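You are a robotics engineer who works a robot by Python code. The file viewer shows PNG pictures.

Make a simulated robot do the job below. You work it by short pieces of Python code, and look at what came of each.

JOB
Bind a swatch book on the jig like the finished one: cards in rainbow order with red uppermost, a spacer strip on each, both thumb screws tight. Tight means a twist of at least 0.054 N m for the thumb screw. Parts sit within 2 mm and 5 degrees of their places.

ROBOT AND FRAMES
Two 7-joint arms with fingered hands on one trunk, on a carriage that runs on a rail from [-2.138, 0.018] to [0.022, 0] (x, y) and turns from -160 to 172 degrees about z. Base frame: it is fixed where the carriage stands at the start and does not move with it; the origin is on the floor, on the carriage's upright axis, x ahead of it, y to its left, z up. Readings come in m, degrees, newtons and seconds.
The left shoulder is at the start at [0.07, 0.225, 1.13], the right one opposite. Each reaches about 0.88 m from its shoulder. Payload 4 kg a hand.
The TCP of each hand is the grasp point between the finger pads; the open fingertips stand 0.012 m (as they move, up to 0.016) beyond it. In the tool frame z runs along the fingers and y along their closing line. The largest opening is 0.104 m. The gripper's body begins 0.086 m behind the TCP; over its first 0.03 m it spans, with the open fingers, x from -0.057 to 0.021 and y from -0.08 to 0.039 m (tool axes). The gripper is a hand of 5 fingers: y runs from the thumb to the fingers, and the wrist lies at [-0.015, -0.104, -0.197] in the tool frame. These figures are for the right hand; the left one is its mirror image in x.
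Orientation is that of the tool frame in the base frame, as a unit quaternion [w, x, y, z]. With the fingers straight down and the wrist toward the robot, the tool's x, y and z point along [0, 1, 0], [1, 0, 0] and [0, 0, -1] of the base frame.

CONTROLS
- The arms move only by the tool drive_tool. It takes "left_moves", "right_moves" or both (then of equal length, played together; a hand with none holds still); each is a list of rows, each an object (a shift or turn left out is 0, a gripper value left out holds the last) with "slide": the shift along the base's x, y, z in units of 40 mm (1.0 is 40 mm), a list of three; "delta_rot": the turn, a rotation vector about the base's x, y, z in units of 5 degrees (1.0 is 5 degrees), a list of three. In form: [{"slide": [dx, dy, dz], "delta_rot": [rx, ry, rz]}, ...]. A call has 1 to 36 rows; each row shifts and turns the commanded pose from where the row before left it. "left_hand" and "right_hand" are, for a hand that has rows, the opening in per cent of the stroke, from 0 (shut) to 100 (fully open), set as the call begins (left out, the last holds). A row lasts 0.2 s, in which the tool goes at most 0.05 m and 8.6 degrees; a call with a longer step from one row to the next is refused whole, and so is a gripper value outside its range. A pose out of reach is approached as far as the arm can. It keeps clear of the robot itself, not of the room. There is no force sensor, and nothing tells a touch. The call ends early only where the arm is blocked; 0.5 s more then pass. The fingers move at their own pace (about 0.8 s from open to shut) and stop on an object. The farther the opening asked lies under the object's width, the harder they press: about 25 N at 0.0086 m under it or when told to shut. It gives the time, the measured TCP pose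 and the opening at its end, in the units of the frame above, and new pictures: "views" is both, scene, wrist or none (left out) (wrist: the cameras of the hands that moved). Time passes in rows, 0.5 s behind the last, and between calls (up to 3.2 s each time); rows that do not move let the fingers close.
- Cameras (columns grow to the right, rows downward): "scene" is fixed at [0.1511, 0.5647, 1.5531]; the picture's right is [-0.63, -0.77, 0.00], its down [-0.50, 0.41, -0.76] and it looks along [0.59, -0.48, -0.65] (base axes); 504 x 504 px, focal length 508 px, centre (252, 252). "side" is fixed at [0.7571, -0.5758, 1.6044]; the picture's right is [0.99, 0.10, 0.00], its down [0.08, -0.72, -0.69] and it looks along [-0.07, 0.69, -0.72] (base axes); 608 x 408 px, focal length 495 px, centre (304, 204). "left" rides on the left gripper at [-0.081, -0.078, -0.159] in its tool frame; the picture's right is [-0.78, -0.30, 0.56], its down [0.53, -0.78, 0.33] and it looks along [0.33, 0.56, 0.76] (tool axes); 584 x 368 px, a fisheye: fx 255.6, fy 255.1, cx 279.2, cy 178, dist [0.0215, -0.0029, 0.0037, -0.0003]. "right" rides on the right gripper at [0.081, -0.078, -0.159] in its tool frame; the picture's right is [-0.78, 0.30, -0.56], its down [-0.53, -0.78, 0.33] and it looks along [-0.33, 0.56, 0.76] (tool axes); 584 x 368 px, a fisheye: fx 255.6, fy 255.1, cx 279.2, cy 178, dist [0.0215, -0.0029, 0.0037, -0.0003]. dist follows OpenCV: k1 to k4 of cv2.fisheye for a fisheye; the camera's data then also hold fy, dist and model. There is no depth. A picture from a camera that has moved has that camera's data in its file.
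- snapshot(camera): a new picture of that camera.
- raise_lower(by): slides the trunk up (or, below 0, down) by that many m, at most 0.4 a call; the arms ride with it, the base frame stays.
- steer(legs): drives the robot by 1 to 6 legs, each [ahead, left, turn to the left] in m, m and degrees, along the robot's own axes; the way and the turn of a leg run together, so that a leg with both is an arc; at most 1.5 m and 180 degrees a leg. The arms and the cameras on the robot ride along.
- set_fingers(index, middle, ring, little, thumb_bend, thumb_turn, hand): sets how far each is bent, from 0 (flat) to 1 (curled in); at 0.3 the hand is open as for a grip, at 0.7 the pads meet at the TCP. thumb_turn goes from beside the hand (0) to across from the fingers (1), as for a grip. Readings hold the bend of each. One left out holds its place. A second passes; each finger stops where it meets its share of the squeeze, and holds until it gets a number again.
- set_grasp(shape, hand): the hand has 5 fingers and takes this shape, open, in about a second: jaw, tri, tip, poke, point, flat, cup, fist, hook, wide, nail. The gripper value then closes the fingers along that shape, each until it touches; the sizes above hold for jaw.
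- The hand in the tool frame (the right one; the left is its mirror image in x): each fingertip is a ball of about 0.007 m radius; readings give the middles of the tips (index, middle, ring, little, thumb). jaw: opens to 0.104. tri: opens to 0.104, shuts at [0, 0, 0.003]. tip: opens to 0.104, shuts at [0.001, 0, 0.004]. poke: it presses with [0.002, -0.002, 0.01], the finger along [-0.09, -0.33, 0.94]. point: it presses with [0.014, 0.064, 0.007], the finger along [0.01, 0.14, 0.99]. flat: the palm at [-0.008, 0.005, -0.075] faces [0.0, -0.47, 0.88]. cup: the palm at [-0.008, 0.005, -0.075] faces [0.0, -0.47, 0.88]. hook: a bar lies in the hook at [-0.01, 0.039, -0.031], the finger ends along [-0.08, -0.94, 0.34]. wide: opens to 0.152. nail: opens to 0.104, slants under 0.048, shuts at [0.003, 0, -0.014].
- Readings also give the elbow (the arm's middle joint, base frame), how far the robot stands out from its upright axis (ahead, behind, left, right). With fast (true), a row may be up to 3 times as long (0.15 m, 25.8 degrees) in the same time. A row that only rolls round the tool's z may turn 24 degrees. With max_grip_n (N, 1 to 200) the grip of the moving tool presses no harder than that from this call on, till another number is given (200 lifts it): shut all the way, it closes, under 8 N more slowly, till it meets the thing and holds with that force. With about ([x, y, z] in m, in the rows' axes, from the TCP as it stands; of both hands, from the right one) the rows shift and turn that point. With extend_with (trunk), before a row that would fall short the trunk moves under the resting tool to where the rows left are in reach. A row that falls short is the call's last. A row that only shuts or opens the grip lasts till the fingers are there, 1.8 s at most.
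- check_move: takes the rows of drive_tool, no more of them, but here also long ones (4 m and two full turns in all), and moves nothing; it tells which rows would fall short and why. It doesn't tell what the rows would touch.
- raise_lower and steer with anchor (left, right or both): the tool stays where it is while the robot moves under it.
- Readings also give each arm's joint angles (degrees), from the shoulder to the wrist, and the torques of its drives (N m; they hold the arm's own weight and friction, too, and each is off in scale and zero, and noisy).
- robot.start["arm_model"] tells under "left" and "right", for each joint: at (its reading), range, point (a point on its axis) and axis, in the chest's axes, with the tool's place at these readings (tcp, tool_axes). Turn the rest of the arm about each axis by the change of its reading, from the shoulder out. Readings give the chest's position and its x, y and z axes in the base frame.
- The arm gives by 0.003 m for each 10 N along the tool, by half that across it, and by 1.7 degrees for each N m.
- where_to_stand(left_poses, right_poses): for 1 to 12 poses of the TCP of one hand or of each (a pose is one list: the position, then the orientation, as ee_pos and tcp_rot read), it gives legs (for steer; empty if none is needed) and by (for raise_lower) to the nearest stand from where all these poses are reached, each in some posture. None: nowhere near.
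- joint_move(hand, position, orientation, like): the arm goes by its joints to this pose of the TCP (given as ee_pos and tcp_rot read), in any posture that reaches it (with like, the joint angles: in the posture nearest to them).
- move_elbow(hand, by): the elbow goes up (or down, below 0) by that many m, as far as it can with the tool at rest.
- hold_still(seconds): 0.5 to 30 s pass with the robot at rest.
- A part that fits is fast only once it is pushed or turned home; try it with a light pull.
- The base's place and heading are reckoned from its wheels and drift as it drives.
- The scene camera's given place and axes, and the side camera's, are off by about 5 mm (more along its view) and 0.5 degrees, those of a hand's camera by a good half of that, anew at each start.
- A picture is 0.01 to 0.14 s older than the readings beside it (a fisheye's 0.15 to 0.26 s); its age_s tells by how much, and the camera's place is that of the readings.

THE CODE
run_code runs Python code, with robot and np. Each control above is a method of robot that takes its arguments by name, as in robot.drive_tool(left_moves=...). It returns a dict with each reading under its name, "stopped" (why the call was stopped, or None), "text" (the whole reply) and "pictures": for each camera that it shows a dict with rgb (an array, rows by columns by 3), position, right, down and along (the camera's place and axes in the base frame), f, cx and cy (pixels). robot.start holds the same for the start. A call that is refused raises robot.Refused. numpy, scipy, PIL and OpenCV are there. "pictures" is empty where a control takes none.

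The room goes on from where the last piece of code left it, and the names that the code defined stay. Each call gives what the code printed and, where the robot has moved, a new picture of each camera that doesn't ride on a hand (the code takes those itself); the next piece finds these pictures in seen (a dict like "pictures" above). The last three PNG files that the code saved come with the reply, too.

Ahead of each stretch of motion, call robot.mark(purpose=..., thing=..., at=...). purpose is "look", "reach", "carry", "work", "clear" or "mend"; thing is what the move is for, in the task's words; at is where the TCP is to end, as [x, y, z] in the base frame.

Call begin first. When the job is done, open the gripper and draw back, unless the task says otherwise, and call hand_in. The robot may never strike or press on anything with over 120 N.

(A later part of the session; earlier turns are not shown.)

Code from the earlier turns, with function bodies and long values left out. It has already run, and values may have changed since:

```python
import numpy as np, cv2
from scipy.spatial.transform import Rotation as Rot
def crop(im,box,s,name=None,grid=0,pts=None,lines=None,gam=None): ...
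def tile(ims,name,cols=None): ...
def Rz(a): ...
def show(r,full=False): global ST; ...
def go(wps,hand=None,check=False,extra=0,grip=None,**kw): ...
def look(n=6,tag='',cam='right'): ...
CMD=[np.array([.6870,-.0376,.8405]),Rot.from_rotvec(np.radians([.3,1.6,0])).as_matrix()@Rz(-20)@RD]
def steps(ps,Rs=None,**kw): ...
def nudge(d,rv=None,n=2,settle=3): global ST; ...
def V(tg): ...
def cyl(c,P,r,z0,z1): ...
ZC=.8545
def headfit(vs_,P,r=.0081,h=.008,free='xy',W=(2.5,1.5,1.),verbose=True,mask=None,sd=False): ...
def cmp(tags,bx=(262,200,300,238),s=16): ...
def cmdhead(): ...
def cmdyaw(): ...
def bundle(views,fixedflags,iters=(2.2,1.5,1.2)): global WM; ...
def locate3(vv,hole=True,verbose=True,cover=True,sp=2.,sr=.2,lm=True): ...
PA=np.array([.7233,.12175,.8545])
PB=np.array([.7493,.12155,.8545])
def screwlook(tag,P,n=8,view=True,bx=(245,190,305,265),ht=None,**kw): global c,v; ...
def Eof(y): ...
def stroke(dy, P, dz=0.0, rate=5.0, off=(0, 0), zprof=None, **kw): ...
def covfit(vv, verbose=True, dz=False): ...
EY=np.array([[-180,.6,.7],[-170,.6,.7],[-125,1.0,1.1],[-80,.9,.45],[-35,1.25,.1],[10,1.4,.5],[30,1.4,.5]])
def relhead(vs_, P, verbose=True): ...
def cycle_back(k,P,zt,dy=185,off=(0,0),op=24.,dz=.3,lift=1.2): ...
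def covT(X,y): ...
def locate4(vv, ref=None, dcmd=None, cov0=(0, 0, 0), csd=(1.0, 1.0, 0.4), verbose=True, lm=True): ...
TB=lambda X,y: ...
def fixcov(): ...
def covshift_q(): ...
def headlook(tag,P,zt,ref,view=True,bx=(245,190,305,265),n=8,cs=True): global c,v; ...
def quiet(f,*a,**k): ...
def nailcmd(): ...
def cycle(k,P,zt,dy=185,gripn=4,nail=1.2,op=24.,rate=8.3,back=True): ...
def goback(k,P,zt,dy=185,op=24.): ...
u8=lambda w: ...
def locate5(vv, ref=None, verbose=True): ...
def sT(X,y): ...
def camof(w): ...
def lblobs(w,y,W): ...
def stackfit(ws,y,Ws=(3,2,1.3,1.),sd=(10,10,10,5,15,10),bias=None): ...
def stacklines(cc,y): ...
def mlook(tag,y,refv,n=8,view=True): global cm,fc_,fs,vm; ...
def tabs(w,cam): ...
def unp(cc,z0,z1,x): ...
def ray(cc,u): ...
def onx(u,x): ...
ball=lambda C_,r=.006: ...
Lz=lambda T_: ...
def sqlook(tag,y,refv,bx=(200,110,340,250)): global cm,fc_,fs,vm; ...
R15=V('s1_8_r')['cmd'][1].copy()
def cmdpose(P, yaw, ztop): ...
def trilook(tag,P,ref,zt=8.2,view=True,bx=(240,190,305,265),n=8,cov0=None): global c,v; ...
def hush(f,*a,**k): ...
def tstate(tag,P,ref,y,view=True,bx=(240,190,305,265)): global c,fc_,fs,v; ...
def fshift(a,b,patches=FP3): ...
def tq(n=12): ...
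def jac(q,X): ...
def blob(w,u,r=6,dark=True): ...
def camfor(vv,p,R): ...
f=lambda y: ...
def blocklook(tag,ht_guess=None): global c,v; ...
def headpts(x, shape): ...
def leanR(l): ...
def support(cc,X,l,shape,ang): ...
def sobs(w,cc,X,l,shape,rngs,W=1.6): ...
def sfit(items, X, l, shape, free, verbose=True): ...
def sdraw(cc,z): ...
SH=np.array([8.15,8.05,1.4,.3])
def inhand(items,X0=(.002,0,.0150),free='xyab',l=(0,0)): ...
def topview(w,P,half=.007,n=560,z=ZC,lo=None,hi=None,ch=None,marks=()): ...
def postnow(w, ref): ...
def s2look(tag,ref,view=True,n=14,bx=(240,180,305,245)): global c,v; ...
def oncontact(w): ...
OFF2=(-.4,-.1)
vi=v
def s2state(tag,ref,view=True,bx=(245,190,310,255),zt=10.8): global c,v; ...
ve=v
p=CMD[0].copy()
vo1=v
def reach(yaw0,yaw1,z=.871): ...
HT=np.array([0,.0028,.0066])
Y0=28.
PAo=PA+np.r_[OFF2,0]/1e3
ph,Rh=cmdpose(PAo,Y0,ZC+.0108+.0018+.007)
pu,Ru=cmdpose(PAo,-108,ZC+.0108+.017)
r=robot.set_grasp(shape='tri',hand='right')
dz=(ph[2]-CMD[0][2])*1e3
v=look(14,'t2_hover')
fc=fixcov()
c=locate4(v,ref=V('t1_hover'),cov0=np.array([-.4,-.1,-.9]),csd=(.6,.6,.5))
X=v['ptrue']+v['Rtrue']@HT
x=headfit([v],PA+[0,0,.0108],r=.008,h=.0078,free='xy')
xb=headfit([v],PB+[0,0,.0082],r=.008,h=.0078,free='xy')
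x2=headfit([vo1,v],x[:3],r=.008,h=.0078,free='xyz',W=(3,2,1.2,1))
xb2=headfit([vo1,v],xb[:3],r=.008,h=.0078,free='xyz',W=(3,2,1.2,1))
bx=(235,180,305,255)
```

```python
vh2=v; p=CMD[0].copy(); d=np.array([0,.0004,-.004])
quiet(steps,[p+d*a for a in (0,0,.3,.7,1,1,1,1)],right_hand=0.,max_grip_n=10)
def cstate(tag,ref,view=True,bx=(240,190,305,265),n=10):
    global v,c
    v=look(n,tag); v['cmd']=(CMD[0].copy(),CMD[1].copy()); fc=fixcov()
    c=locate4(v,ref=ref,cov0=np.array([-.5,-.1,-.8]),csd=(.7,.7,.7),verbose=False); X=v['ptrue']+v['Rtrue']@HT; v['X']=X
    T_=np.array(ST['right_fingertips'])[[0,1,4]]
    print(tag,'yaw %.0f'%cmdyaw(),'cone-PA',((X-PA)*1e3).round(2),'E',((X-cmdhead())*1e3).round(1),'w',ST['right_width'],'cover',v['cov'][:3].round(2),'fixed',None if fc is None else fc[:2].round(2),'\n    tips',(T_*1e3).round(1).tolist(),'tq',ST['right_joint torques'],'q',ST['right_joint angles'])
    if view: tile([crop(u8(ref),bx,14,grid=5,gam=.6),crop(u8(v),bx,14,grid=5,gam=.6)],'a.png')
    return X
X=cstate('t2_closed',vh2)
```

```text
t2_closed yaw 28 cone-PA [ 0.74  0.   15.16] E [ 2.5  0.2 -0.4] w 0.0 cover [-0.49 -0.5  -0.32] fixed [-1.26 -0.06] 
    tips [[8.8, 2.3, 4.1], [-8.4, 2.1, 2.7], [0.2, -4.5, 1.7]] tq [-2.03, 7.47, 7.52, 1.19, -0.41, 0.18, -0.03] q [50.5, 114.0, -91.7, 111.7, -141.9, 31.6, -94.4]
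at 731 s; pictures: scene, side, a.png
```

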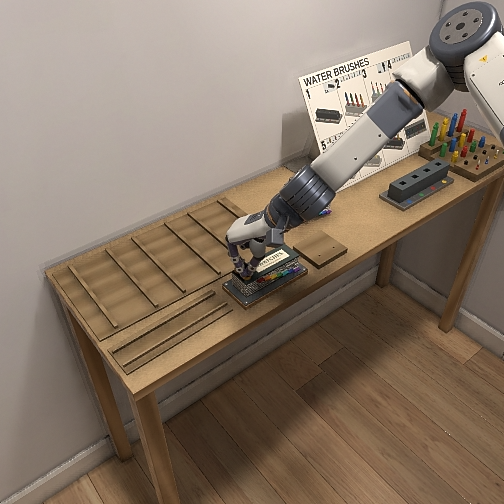

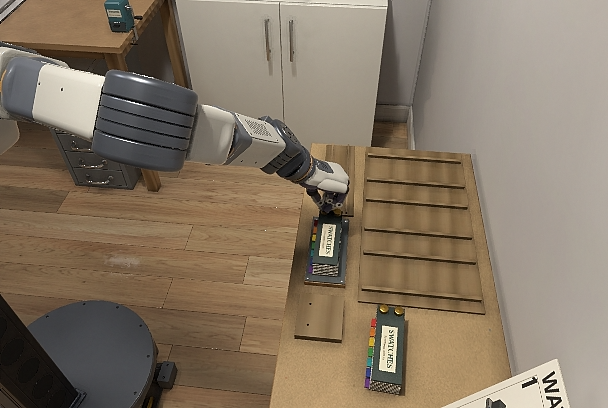

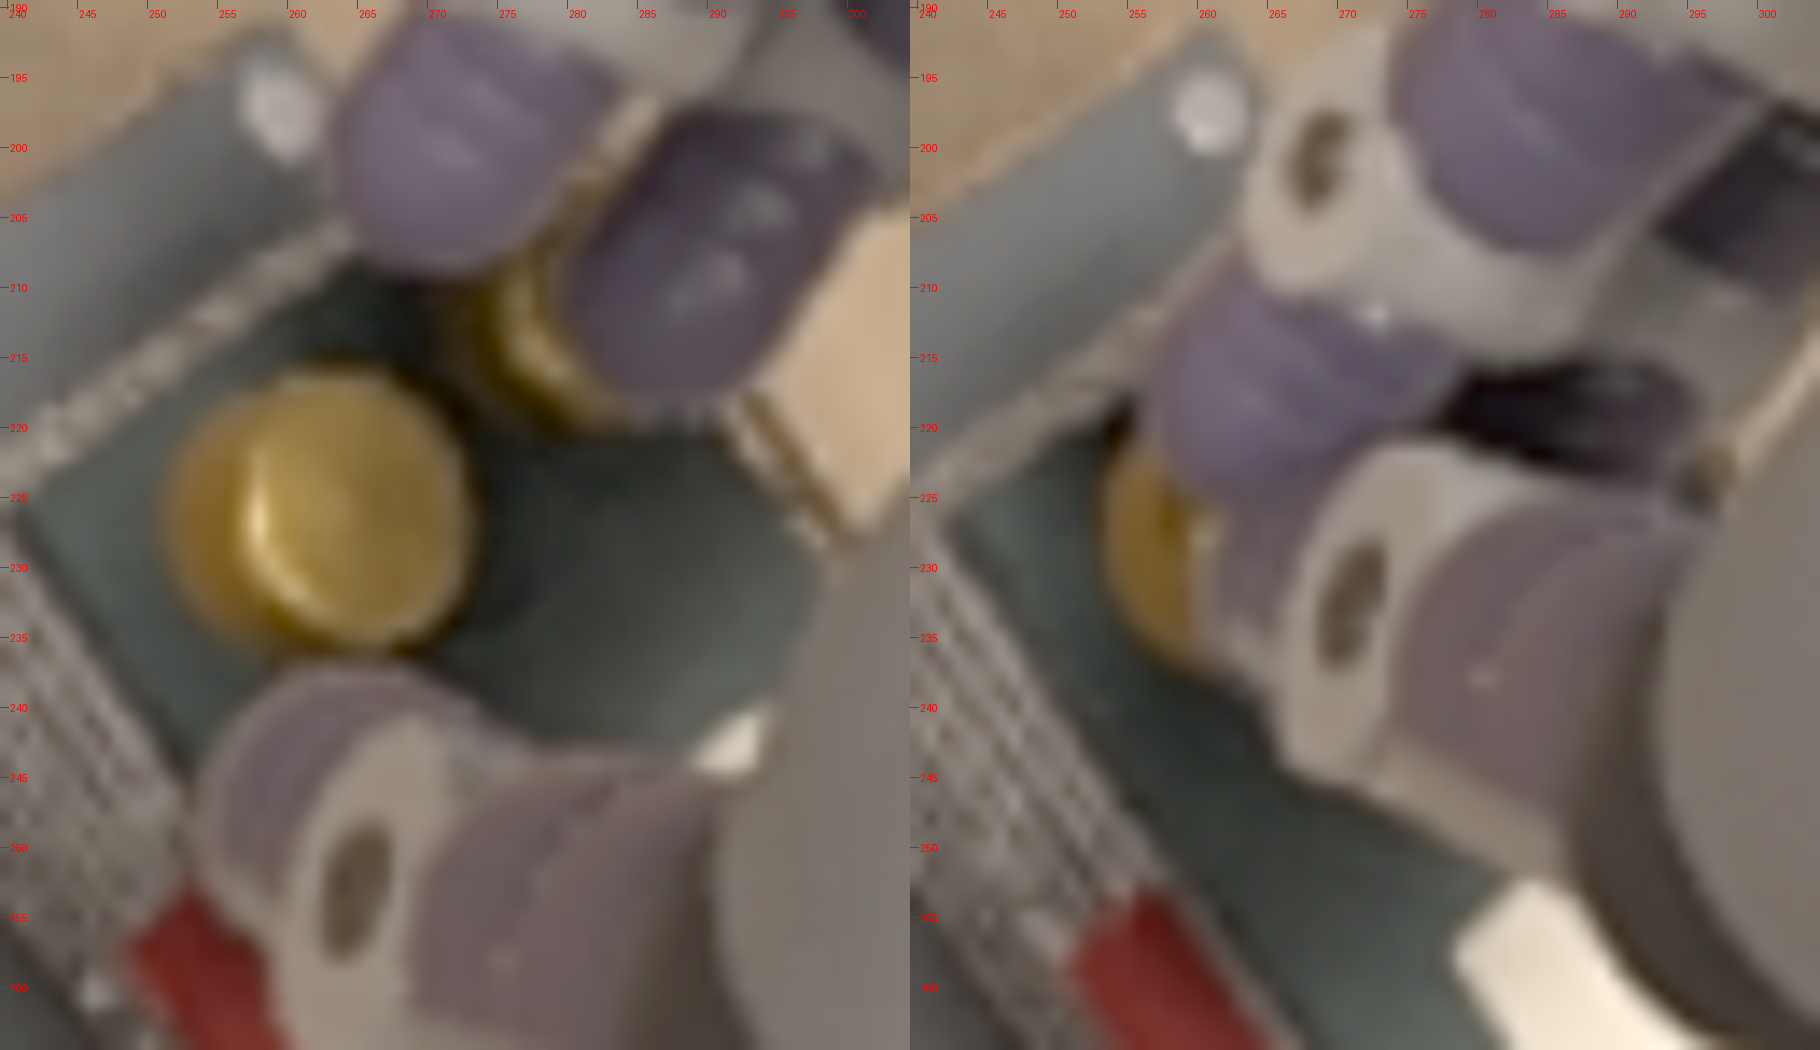

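```python
vc=v; HT=np.array([0,0.,.0072]); hA=x2[:3].copy(); X=v['ptrue']+v['Rtrue']@HT; d=hA-X+[0,0,-.0032]; d[:2]*=.85; print((d*1e3).round(2))
robot.mark(purpose='work',thing='second thumb screw',at=[float(a) for a in CMD[0]+d])
p=CMD[0].copy(); quiet(steps,[p+d*[a,a,s] for a,s in ((.6,.05),(1,.2),(1,.45),(1,.75),(1,1),(1,1),(1,1))])
X=cstate('t2_p1',vc); print('cmd head z',(cmdhead()[2]-ZC)*1e3)
```

```text
[ 1.38  0.93 -6.44]
t2_p1 yaw 28 cone-PA [-0.98 -0.09 12.67] E [1.9 0.5 4.1] w 0.0 cover [-0.05 -0.34 -0.4 ] fixed [-0.98 -0.26] 
    tips [[8.1, 2.3, 4.0], [-8.6, 0.7, 1.5], [0.2, -6.0, 1.9]] tq [-3.95, 4.8, 4.33, 1.58, 0.11, 0.24, -0.19] q [50.6, 113.5, -91.9, 111.1, -142.4, 31.5, -93.9]
cmd head z 8.553382018994803
at 733 s; pictures: scene, side, a.png
```

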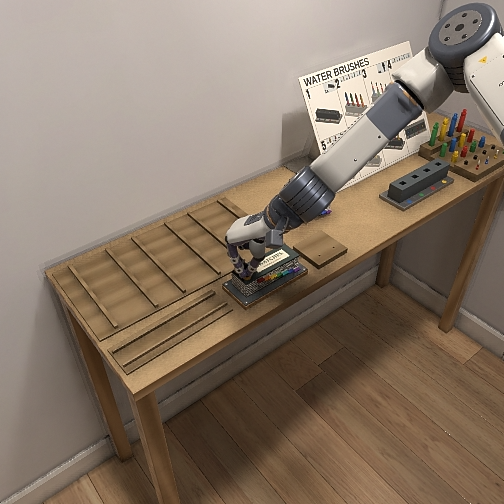

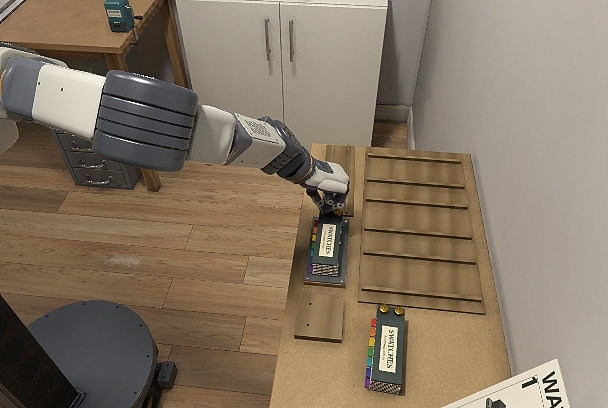

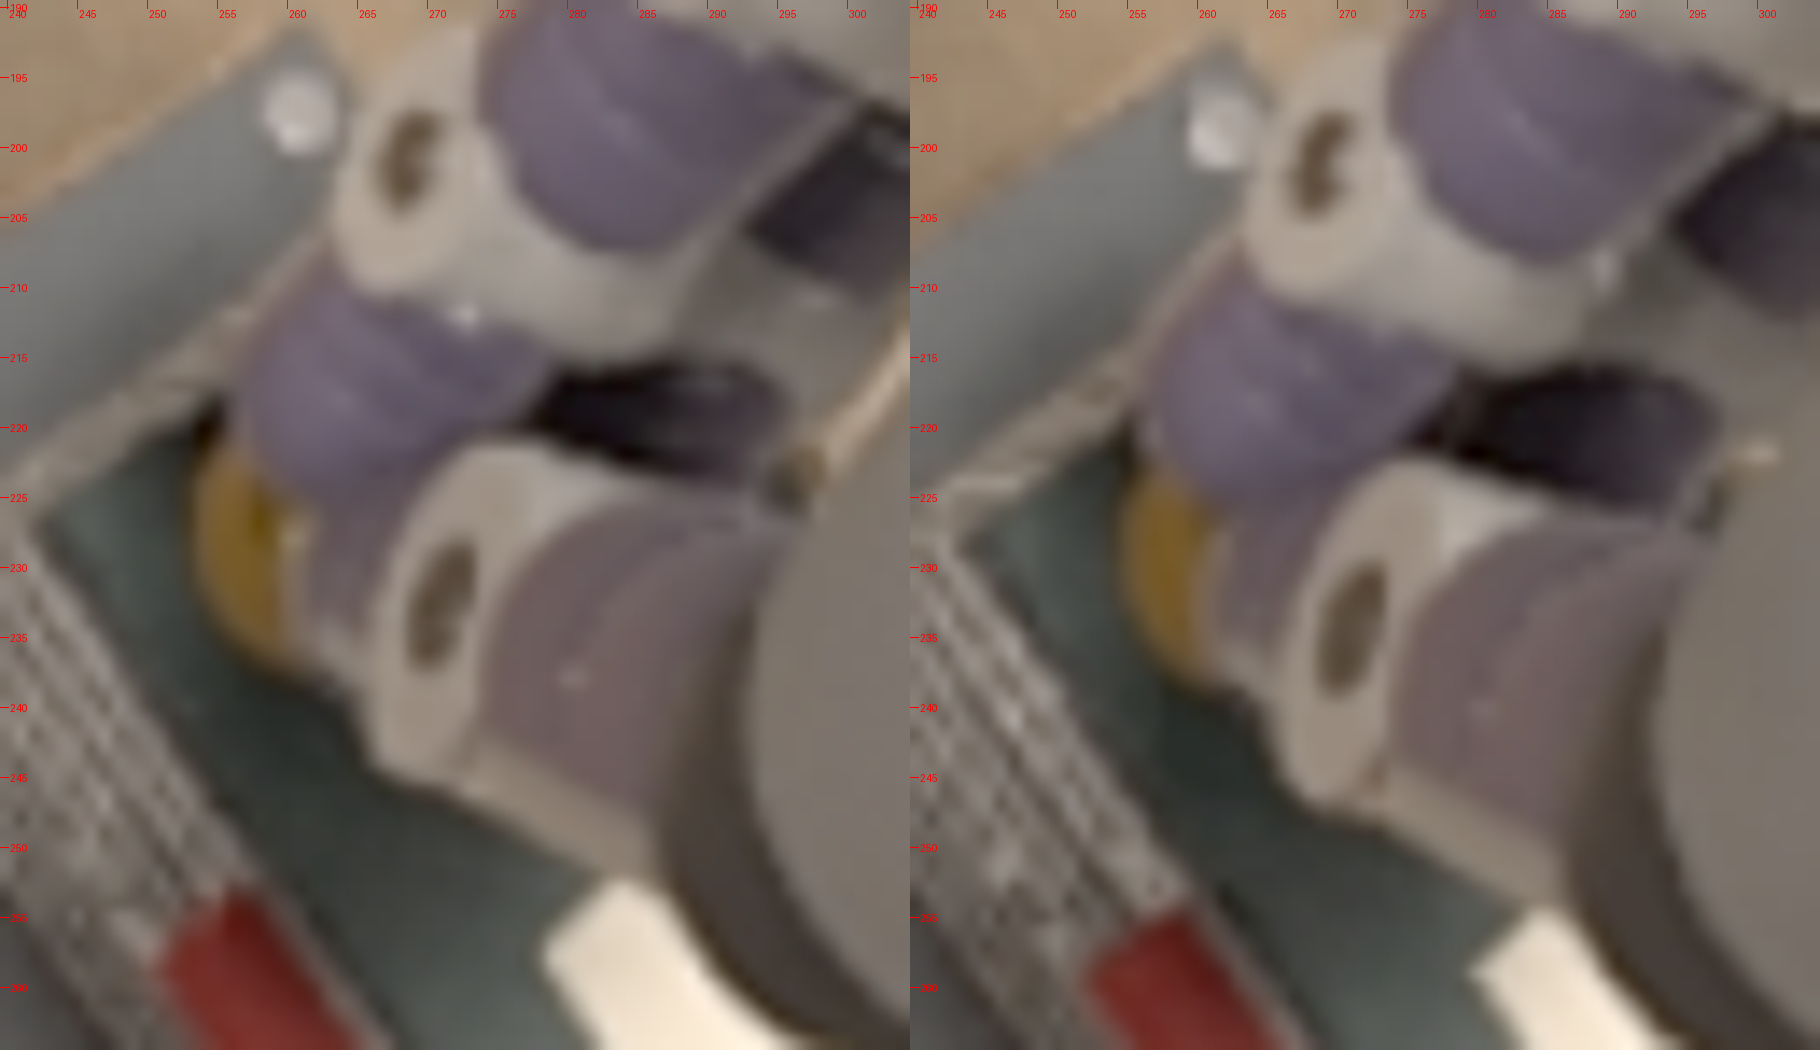

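```python
vp=v
def headunder(w,P,zt):
    z=sfit([(w,w['pnp'],[(-230,-160,-1)])],np.r_[P[:2],ZC+zt/1e3],[0,0],SH,'xy',verbose=False); t=w['Rtrue'].T@(z[:3]/1e3-w['ptrue']); return z,t
for w in (vh2,vc,vp):
    z,t=headunder(w,hA,11.3); print(w['tag'],(z[:3]-PA*1e3).round(2),'in tool',(t*1e3).round(2))
tile([crop(u8(vp),(245,210,285,250),20,grid=5,gam=.6,lines=sdraw(vp['pnp'],z))],'a.png')
```

```text
t2_hover [ 0.01 -0.26 11.3 ] in tool [ 0.48  3.23 13.83]
t2_closed [ 0.21 -0.28 11.3 ] in tool [ 0.02  2.2  10.46]
t2_p1 [ 0.15 -0.19 11.3 ] in tool [-0.62  0.94  8.58]
at 733 s; pictures: a.png
```

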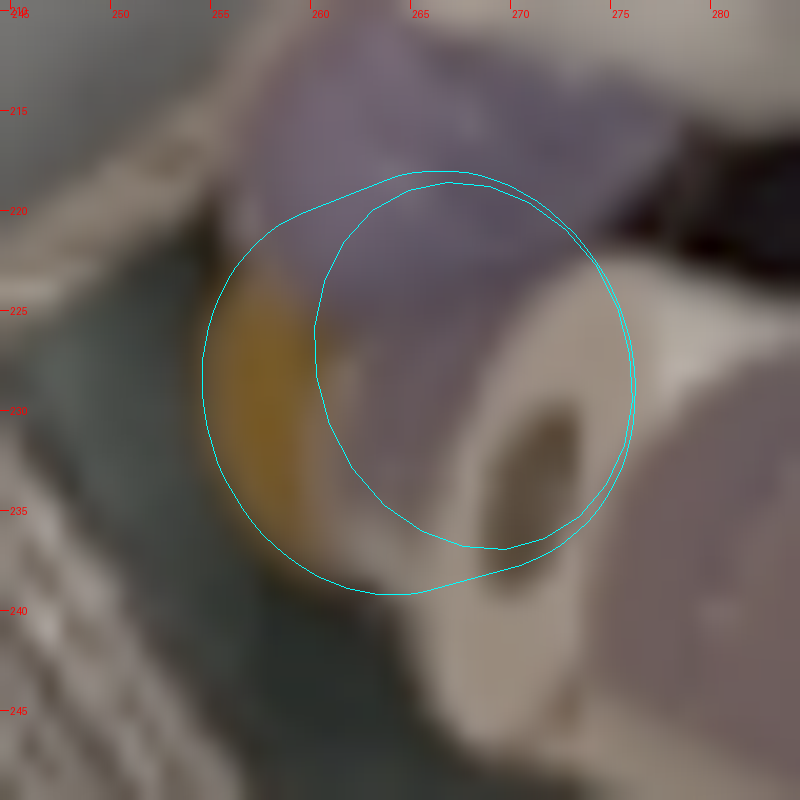

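```python
HT=np.array([-.0006,.0009,.0085]); OFF2=(-.2,-.2)
quiet(stroke,-70,PA,dz=1.2,rate=7.,off=OFF2,zprof=lambda s:min(1,s*3))
X=cstate('t2_1a',V('s2_in3')); z,t=headunder(v,PA,11.2); print((z[:3]-PA*1e3).round(2),'in tool',(t*1e3).round(2))
```

```text
t2_1a yaw -42 cone-PA [-0.63  0.16 13.36] E [0.8 0.5 4.9] w 0.0 cover [-0.37 -0.41 -0.95] fixed [-1.33 -1.17] 
    tips [[8.1, 2.3, 4.0], [-8.6, 0.7, 1.5], [0.2, -6.0, 1.9]] tq [0.98, 5.18, 5.87, 2.28, -0.08, 0.26, -0.12] q [56.1, 97.2, -84.0, 104.4, -123.0, 86.4, -46.9]
[-0.61 -0.86 11.2 ] in tool [-1.35  1.6  10.66]
at 735 s; pictures: scene, side, a.png
```

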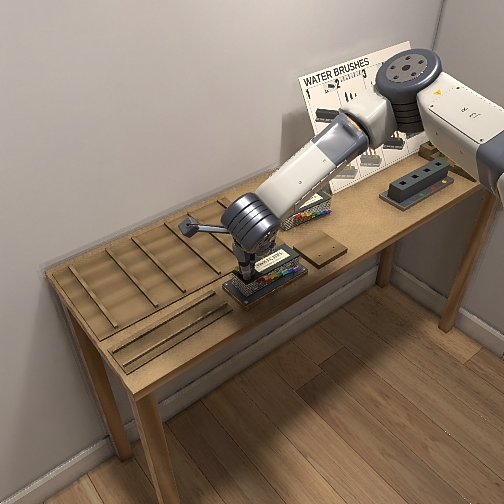

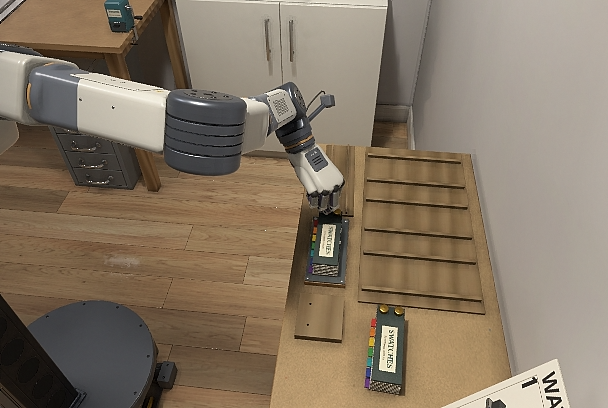

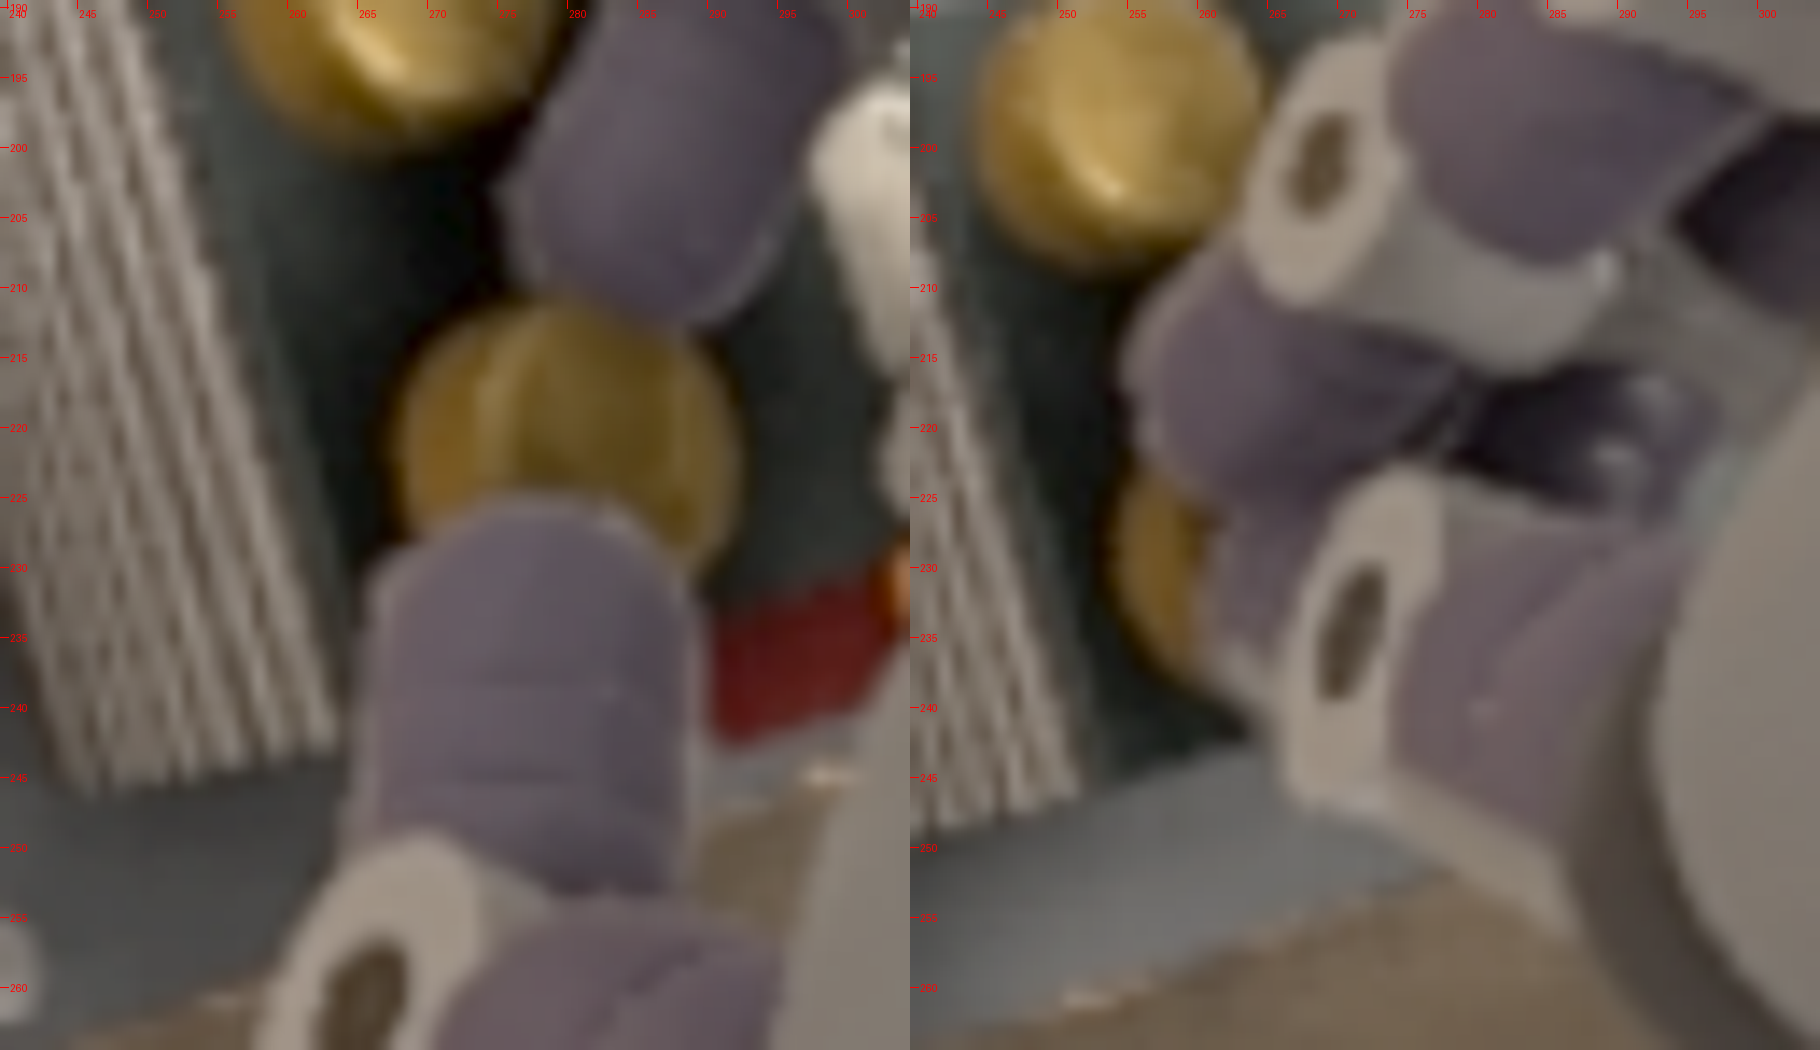

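```python
OFF2=(0.,.1); va=v
quiet(stroke,-128,PA,dz=0.,rate=8.,off=OFF2)
X=cstate('t2_1e',V('s1_8_e')); z,t=headunder(v,PA,10.9); print((z[:3]-PA*1e3).round(2),'in tool',(t*1e3).round(2)); ve1=v
xb=headfit([v],PB+[0,0,.0087],r=.008,h=.0078,free='xy')
```

```text
t2_1e yaw -170 cone-PA [ 0.51 -0.18 11.56] E [1.1 0.4 3.1] w 0.0 cover [ 0.02 -0.91 -0.47] fixed [-1.29 -0.14] 
    tips [[8.1, 2.3, 4.0], [-8.6, 0.7, 1.5], [0.2, -6.0, 1.9]] tq [2.69, 6.48, 5.51, 1.66, 0.08, 0.14, -0.07] q [52.9, 85.2, -76.9, 56.7, -58.7, 99.8, 31.5]
[-1.49  3.82 10.9 ] in tool [-4.9   2.15  9.16]
head [749.67 120.4  863.2    8.     7.8 ] n [49] rms 0.20
at 740 s; pictures: scene, side, a.png
```

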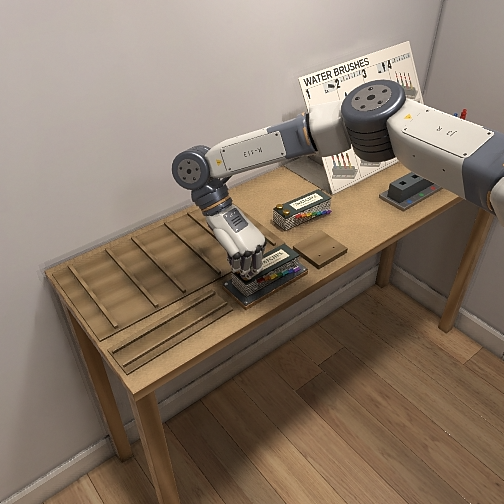

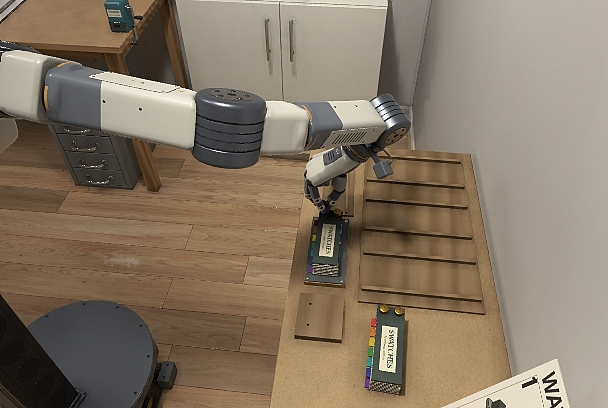

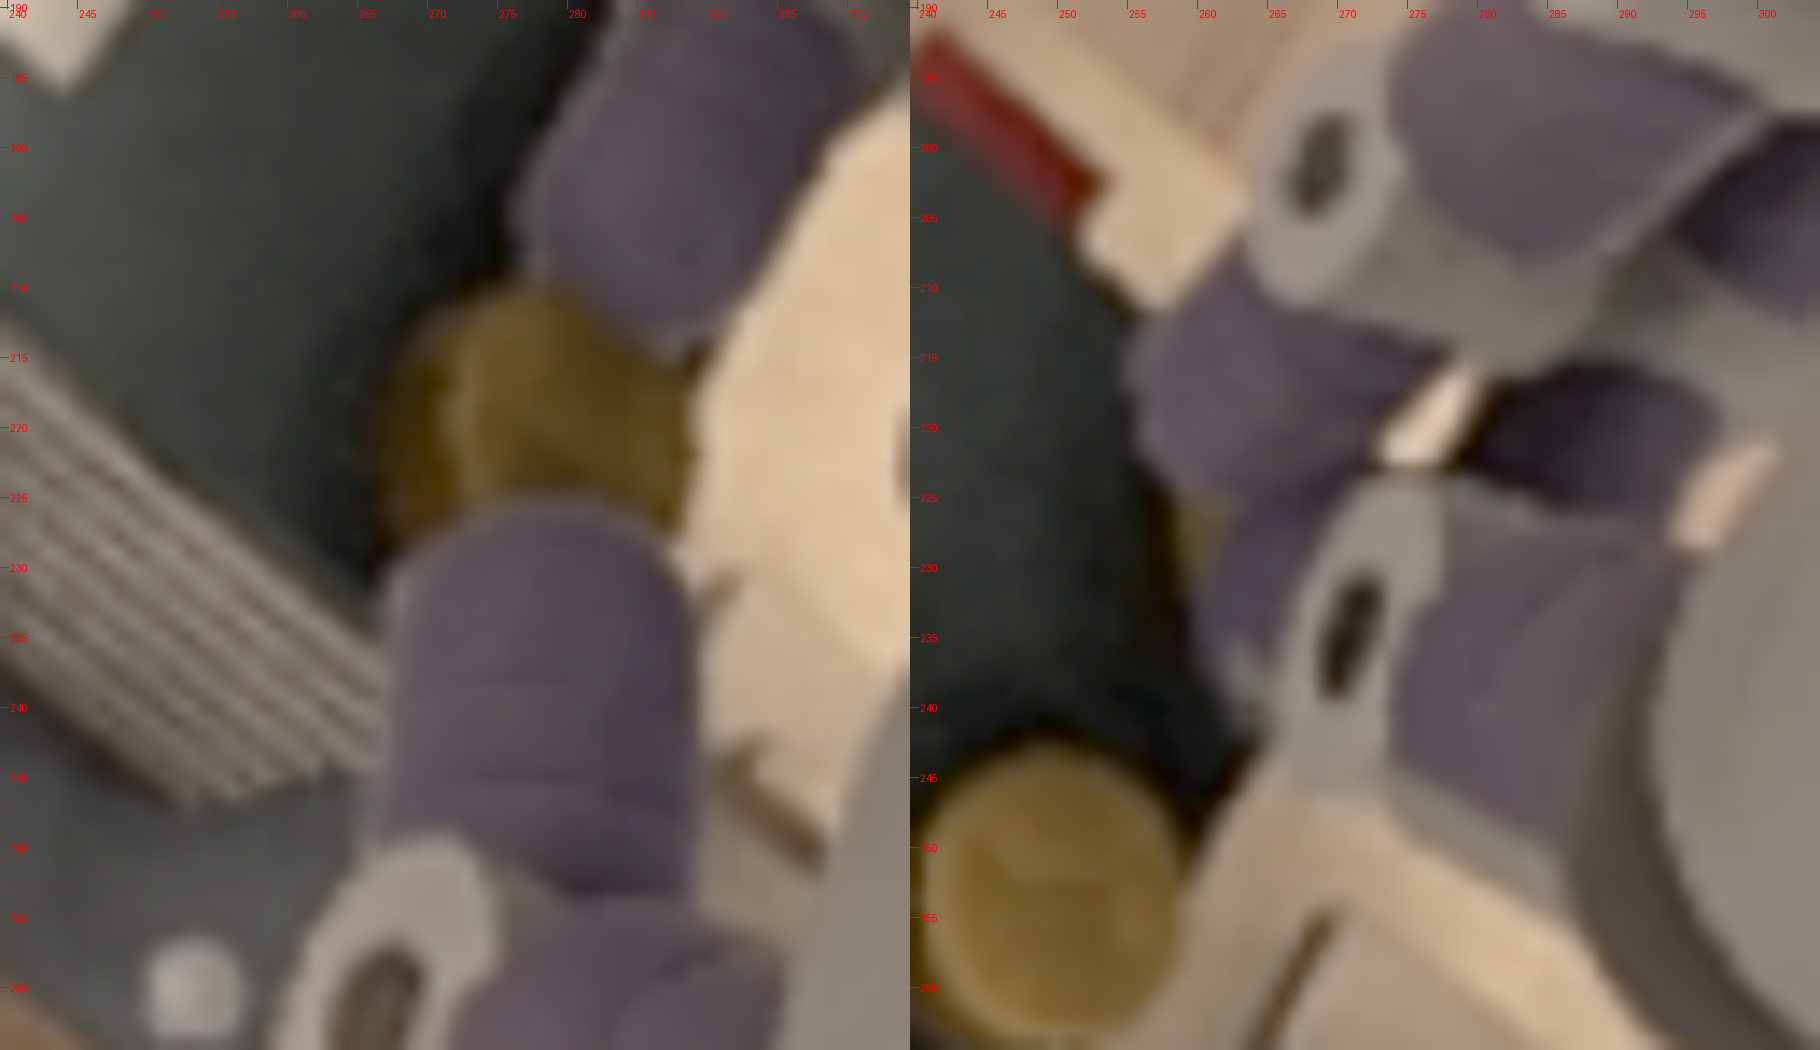

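```python
p=CMD[0].copy(); quiet(steps,[p+[0,0,z] for z in (.003,.006,.008)]); quiet(steps,[p+[0,0,.0085]]*4,right_hand=22.,max_grip_n=30)
X=cstate('t2_1o',ve1,view=False); vo2=v
quiet(stroke,198,PA,dz=0.,rate=8.3,off=OFF2)
X=cstate('t2_1r',vh2,view=False); vr=v
def heights(vs_,zA):
    xa=headfit(vs_,PA+[0,0,zA/1e3],r=.008,h=.0078,free='xyz',W=(3,2,1.2,1),verbose=False); xb=headfit(vs_,PB+[0,0,.0086],r=.008,h=.0078,free='xyz',W=(3,2,1.2,1),verbose=False)
    print('A',((xa[:3]-PA)*1e3).round(2),'B',((xb[:3]-PB)*1e3).round(2),'diff %.2f'%((xa[2]-xb[2])*1e3)); return xa,xb
xa,xb=heights([vo2,vr],10.8)
bx=(232,195,300,268); tile([crop(u8(w),bx,13,grid=5,gam=.6,lines=cyl(w['pnp'],xa,.008,xa[2]-.0078,xa[2])+cyl(w['pnp'],xb,.008,xb[2]-.0078,xb[2])) for w in (vo2,vr)],'a.png')
```

```text
t2_1o yaw -170 cone-PA [ 0.27 -0.14 15.7 ] E [ 0.9  0.5 -1.3] w 0.0222 cover [-0.07 -1.02 -0.45] fixed [-1.06 -0.24] 
    tips [[8.7, 18.7, 4.2], [-8.4, 19.4, 4.0], [-0.3, -19.5, 3.5]] tq [4.9, 7.86, 7.83, 1.01, 0.32, 0.69, -0.07] q [53.2, 85.6, -76.5, 57.3, -58.9, 100.4, 32.0]
t2_1r yaw 28 cone-PA [ 1.43 -0.28 16.61] E [ 2.8  0.1 -0.3] w 0.0222 cover [-0.3  -0.35 -0.43] fixed [-1.08 -0.18] 
    tips [[8.7, 18.7, 4.2], [-8.4, 19.4, 4.0], [-0.3, -19.5, 3.5]] tq [-0.57, 8.05, 8.29, 1.19, -0.57, 0.18, 0.06] q [51.1, 114.3, -91.3, 111.6, -140.5, 31.8, -96.0]
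A [ 0.56 -0.69 10.56] B [-1.91  0.55 11.87] diff -1.31
at 748 s; pictures: scene, side, a.png
```

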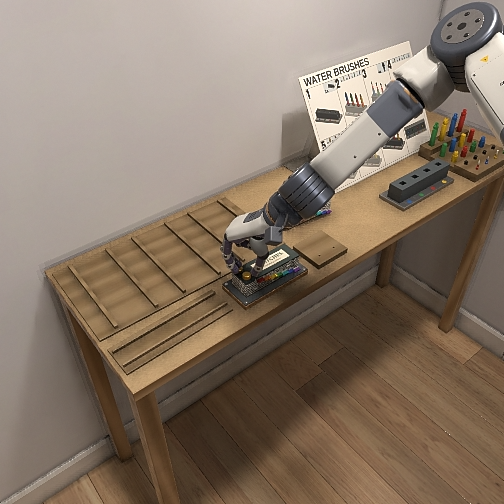

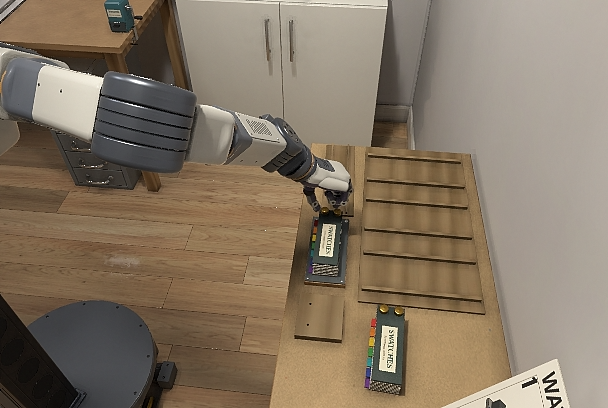

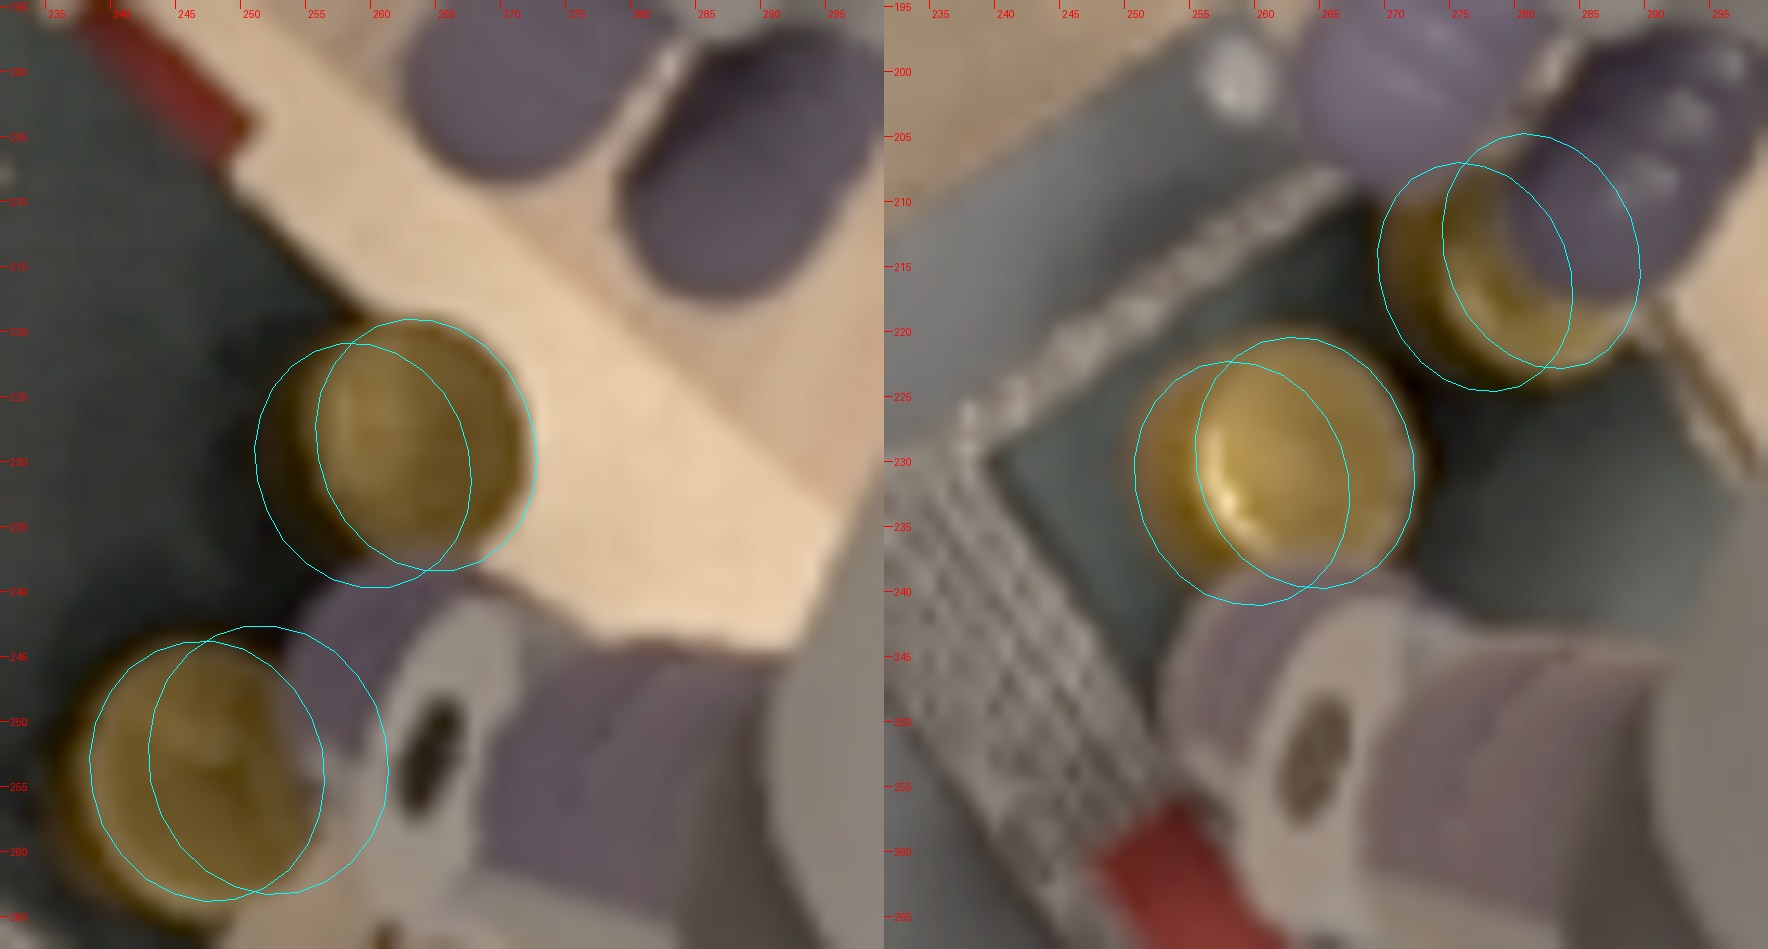

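```python
print(EY)
_EYy=[-170,-125,-80,-35,10,28]; _EYe=np.array([(1.0,.45),(.95,.7),(.9,.4),(1.0,.1),(1.45,.35),(1.9,.35)])
def Eof(y): return np.array([np.interp(y,_EYy,_EYe[:,0]),np.interp(y,_EYy,_EYe[:,1]),0])/1e3
HT0C=np.array([-.0002,.0005,.0085]); CH2=[]; REFC={'s':vp,'e':ve1}
def cquiet(tag,key):
    X=hush(cstate,tag,REFC[key],view=False); REFC[key]=v; return X
def press(k,zc,pre=3.7,wait=0,**kw):
    global HT
    HT=HT0C.copy(); z,t=headunder(v,PA,zc); X=v['ptrue']+v['Rtrue']@HT
    d=np.r_[np.clip((z[:2]/1e3-X[:2])*.7,-.0015,.0015),ZC+(zc+1.2-pre)/1e3-cmdhead()[2]]; p=CMD[0].copy()
    quiet(steps,[p]*wait+[p+d*[a,a,s] for a,s in ((.8,.15),(1,.5),(1,.85),(1,1),(1,1))],**kw)
    X=cquiet(k+'_p','s'); z,t=headunder(v,PA,zc); print(k,'pressed: cone',((X-PA)*1e3).round(2),'head',(z[:2]-PA[:2]*1e3).round(2),'in tool',(t*1e3).round(1),'cover',v['cov'][:3].round(2),'tq',ST['right_joint torques'])
    assert np.linalg.norm(t[:2]-HT0C[:2])<.0025
    HT=np.r_[t[:2],HT0C[2]]; return (X[2]-ZC)*1e3
def turn(k,dy=198,dz=-.35,rate=8.3):
    quiet(stroke,-dy,PA,dz=dz,rate=rate,off=OFF2); X=cquiet(k+'_e','e'); fc=fixcov(); T_=np.array(ST['right_fingertips'])[[0,1,4]]
    print(k,'turned:  cone',((X-PA)*1e3).round(2),'E',((X-cmdhead())*1e3).round(1),'cover',v['cov'][:3].round(2),'fixed',None if fc is None else fc[:2].round(2),'tips',(T_*1e3).round(1).tolist(),'tq',ST['right_joint torques'],'q',ST['right_joint angles']); return (X[2]-ZC)*1e3
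def back(k,zc,dy=198):
    global HT
    HT=HT0C.copy(); up=ZC+(zc+1.2+2.3)/1e3-cmdhead()[2]; p=CMD[0].copy()
    quiet(steps,[p+[0,0,up*s] for s in (.45,.85,1)]); quiet(stroke,dy,PA,rate=8.3,off=OFF2); X=cquiet(k+'_r','s'); print(k,'back:    cone',((X-PA)*1e3).round(2),'t',ST['clock'])
OFF2=(0.,0.)
a=press('t2_2',10.9,wait=3,right_hand=0.,max_grip_n=10); b=turn('t2_2'); CH2.append((a,b))
cmp(['t2_1e','t2_2_p','t2_2_e'],bx=(240,195,285,262),s=14)
```

```text
[[-180.      0.6     0.7 ]
 [-170.      0.6     0.7 ]
 [-125.      1.      1.1 ]
 [ -80.      0.9     0.45]
 [ -35.      1.25    0.1 ]
 [  10.      1.4     0.5 ]
 [  30.      1.4     0.5 ]]
t2_2 pressed: cone [ 1.06 -0.31 12.12] head [ 0.83 -0.53] in tool [-0.3  0.2  9.7] cover [-0.18 -0.37 -0.28] tq [-3.84, 5.16, 4.52, 1.74, 0.09, 0.22, -0.23]
t2_2 turned:  cone [ 0.23  0.22 12.12] E [1.2 0.7 4.1] cover [ 0.15 -0.71 -0.45] fixed [-1.28  0.08] tips [[8.7, 0.0, 3.0], [-9.2, 2.5, 3.7], [-0.4, -5.7, 3.3]] tq [2.42, 5.85, 4.72, 0.92, 0.01, 0.06, -0.12] q [52.3, 85.0, -76.0, 56.7, -58.9, 100.1, 31.8]
at 756 s; pictures: scene, side, a.png
```

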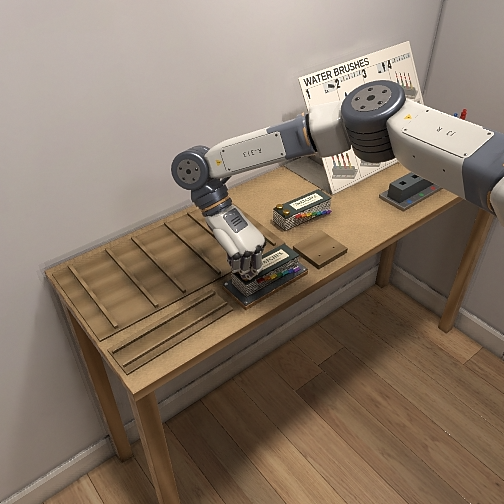

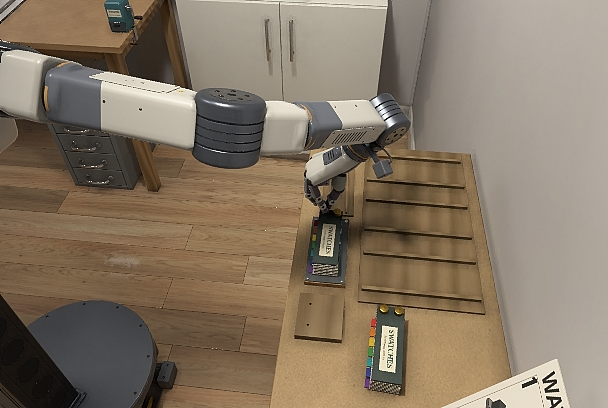

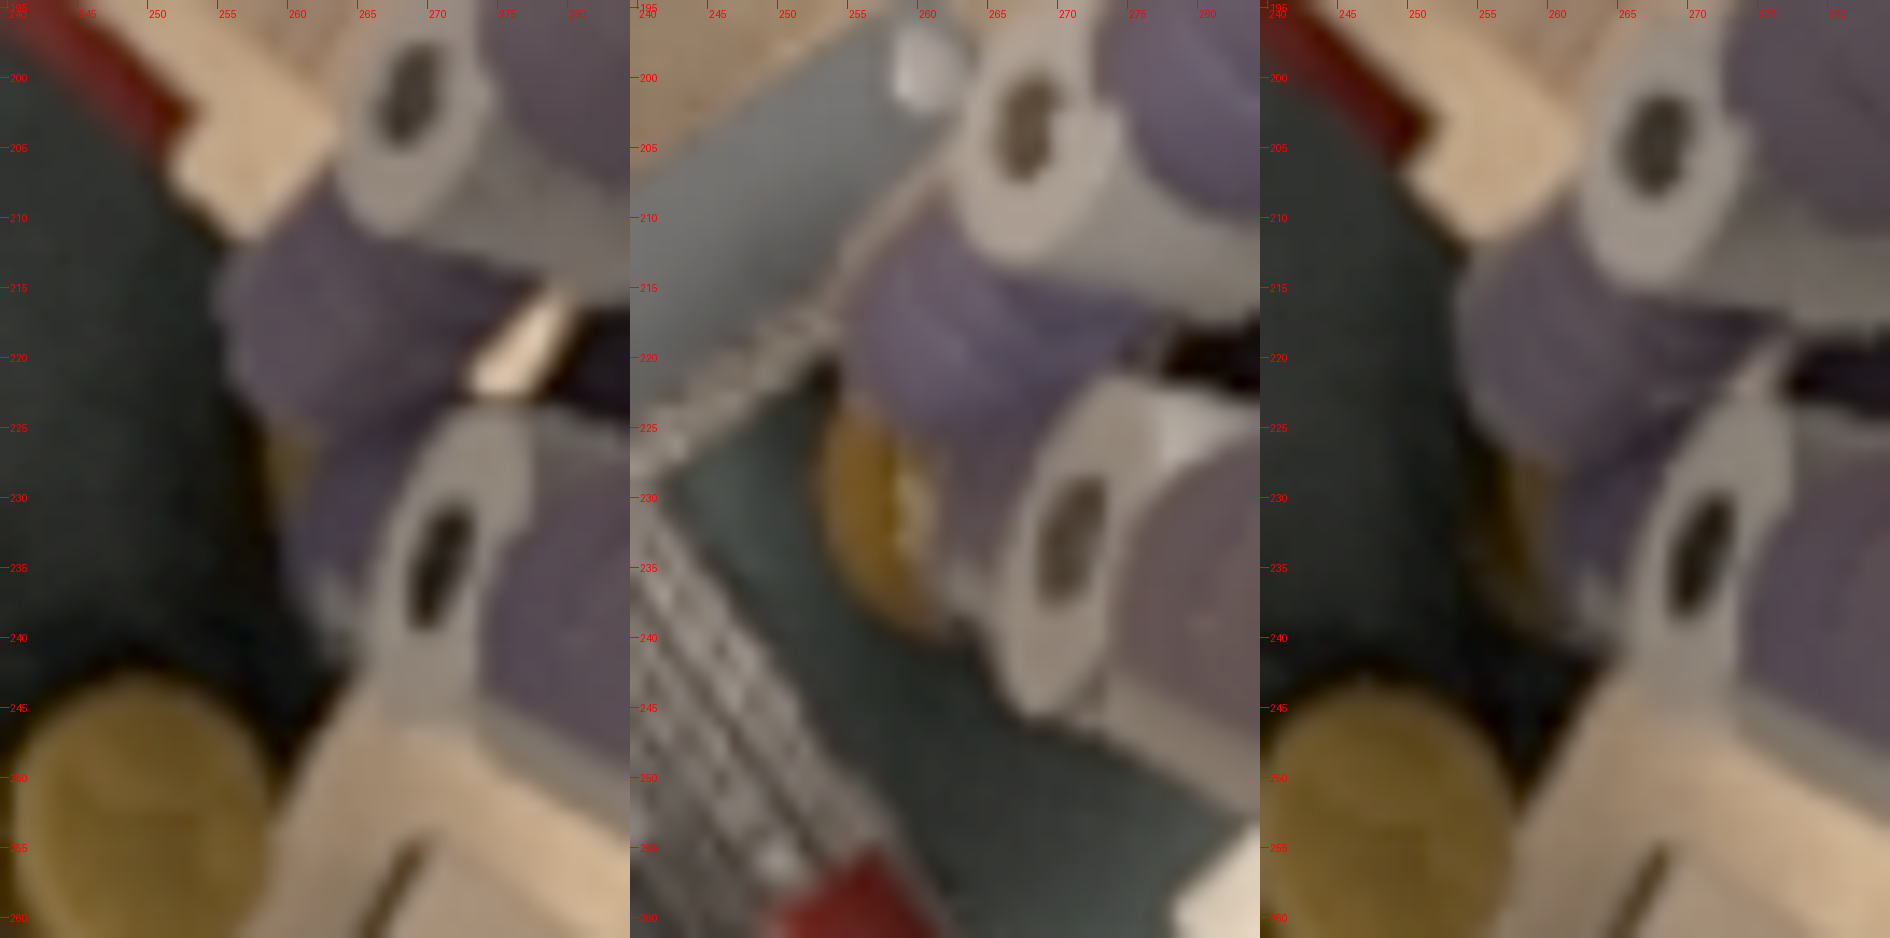

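```python
def backopen(k,zA,dy=198):
    global HT
    HT=HT0C.copy(); p=CMD[0].copy(); up=ZC+(zA+1.2+4.6)/1e3-cmdhead()[2]
    quiet(steps,[p+[0,0,up*s] for s in (.4,.75,.95)]); quiet(steps,[p+[0,0,up]]*4,right_hand=22.,max_grip_n=30)
    hush(cstate,k+'_o',V('t2_1o'),view=False); wo=v
    quiet(stroke,dy,PA,rate=8.3,off=OFF2); hush(cstate,k+'_r',V('t2_1r'),view=False); return hA2(wo,v,zA)
def hA2(wo,wr,zA,view=True):
    za=sfit([(wo,wo['pnp'],[(-108,30,1)]),(wr,wr['pnp'],[(-204,36,-1)])],PA+[0,0,zA/1e3],[0,0],SH,'xyz',verbose=False); xa=headfit([wo,wr],za[:3]/1e3,r=.008,h=.0078,free='xyz',W=(2,1.2,1),verbose=False); rh=relhead([wo,wr],PA)
    print('A outline',(za[:3]-PA*1e3).round(2),'headfit',((xa[:3]-PA)*1e3).round(2),'against cover',rh.round(2),'covers',wo['cov'][:3].round(2),wr['cov'][:3].round(2))
    if view: tile([crop(u8(w),(232,195,300,268),13,grid=5,gam=.6,lines=sdraw(w['pnp'],za)) for w in (wo,wr)],'a.png')
    return za[2]-ZC*1e3
print('after stroke 1:'); hA2(vo2,vr,10.6,view=False)
zA=backopen('t2_2',10.3)
```

```text
after stroke 1:
A outline [ 0.5  -0.63 11.23] headfit [ 0.56 -0.68 10.55] against cover [ 0.69 -0.27 10.89] covers [-0.07 -1.02 -0.45] [-0.3  -0.35 -0.43]
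A outline [ 0.31 -0.48 11.05] headfit [ 0.43 -0.49 10.37] against cover [ 0.5  -0.1  10.64] covers [-0.07 -0.81 -0.51] [-0.2  -0.35 -0.42]
at 764 s; pictures: scene, side, a.png
```

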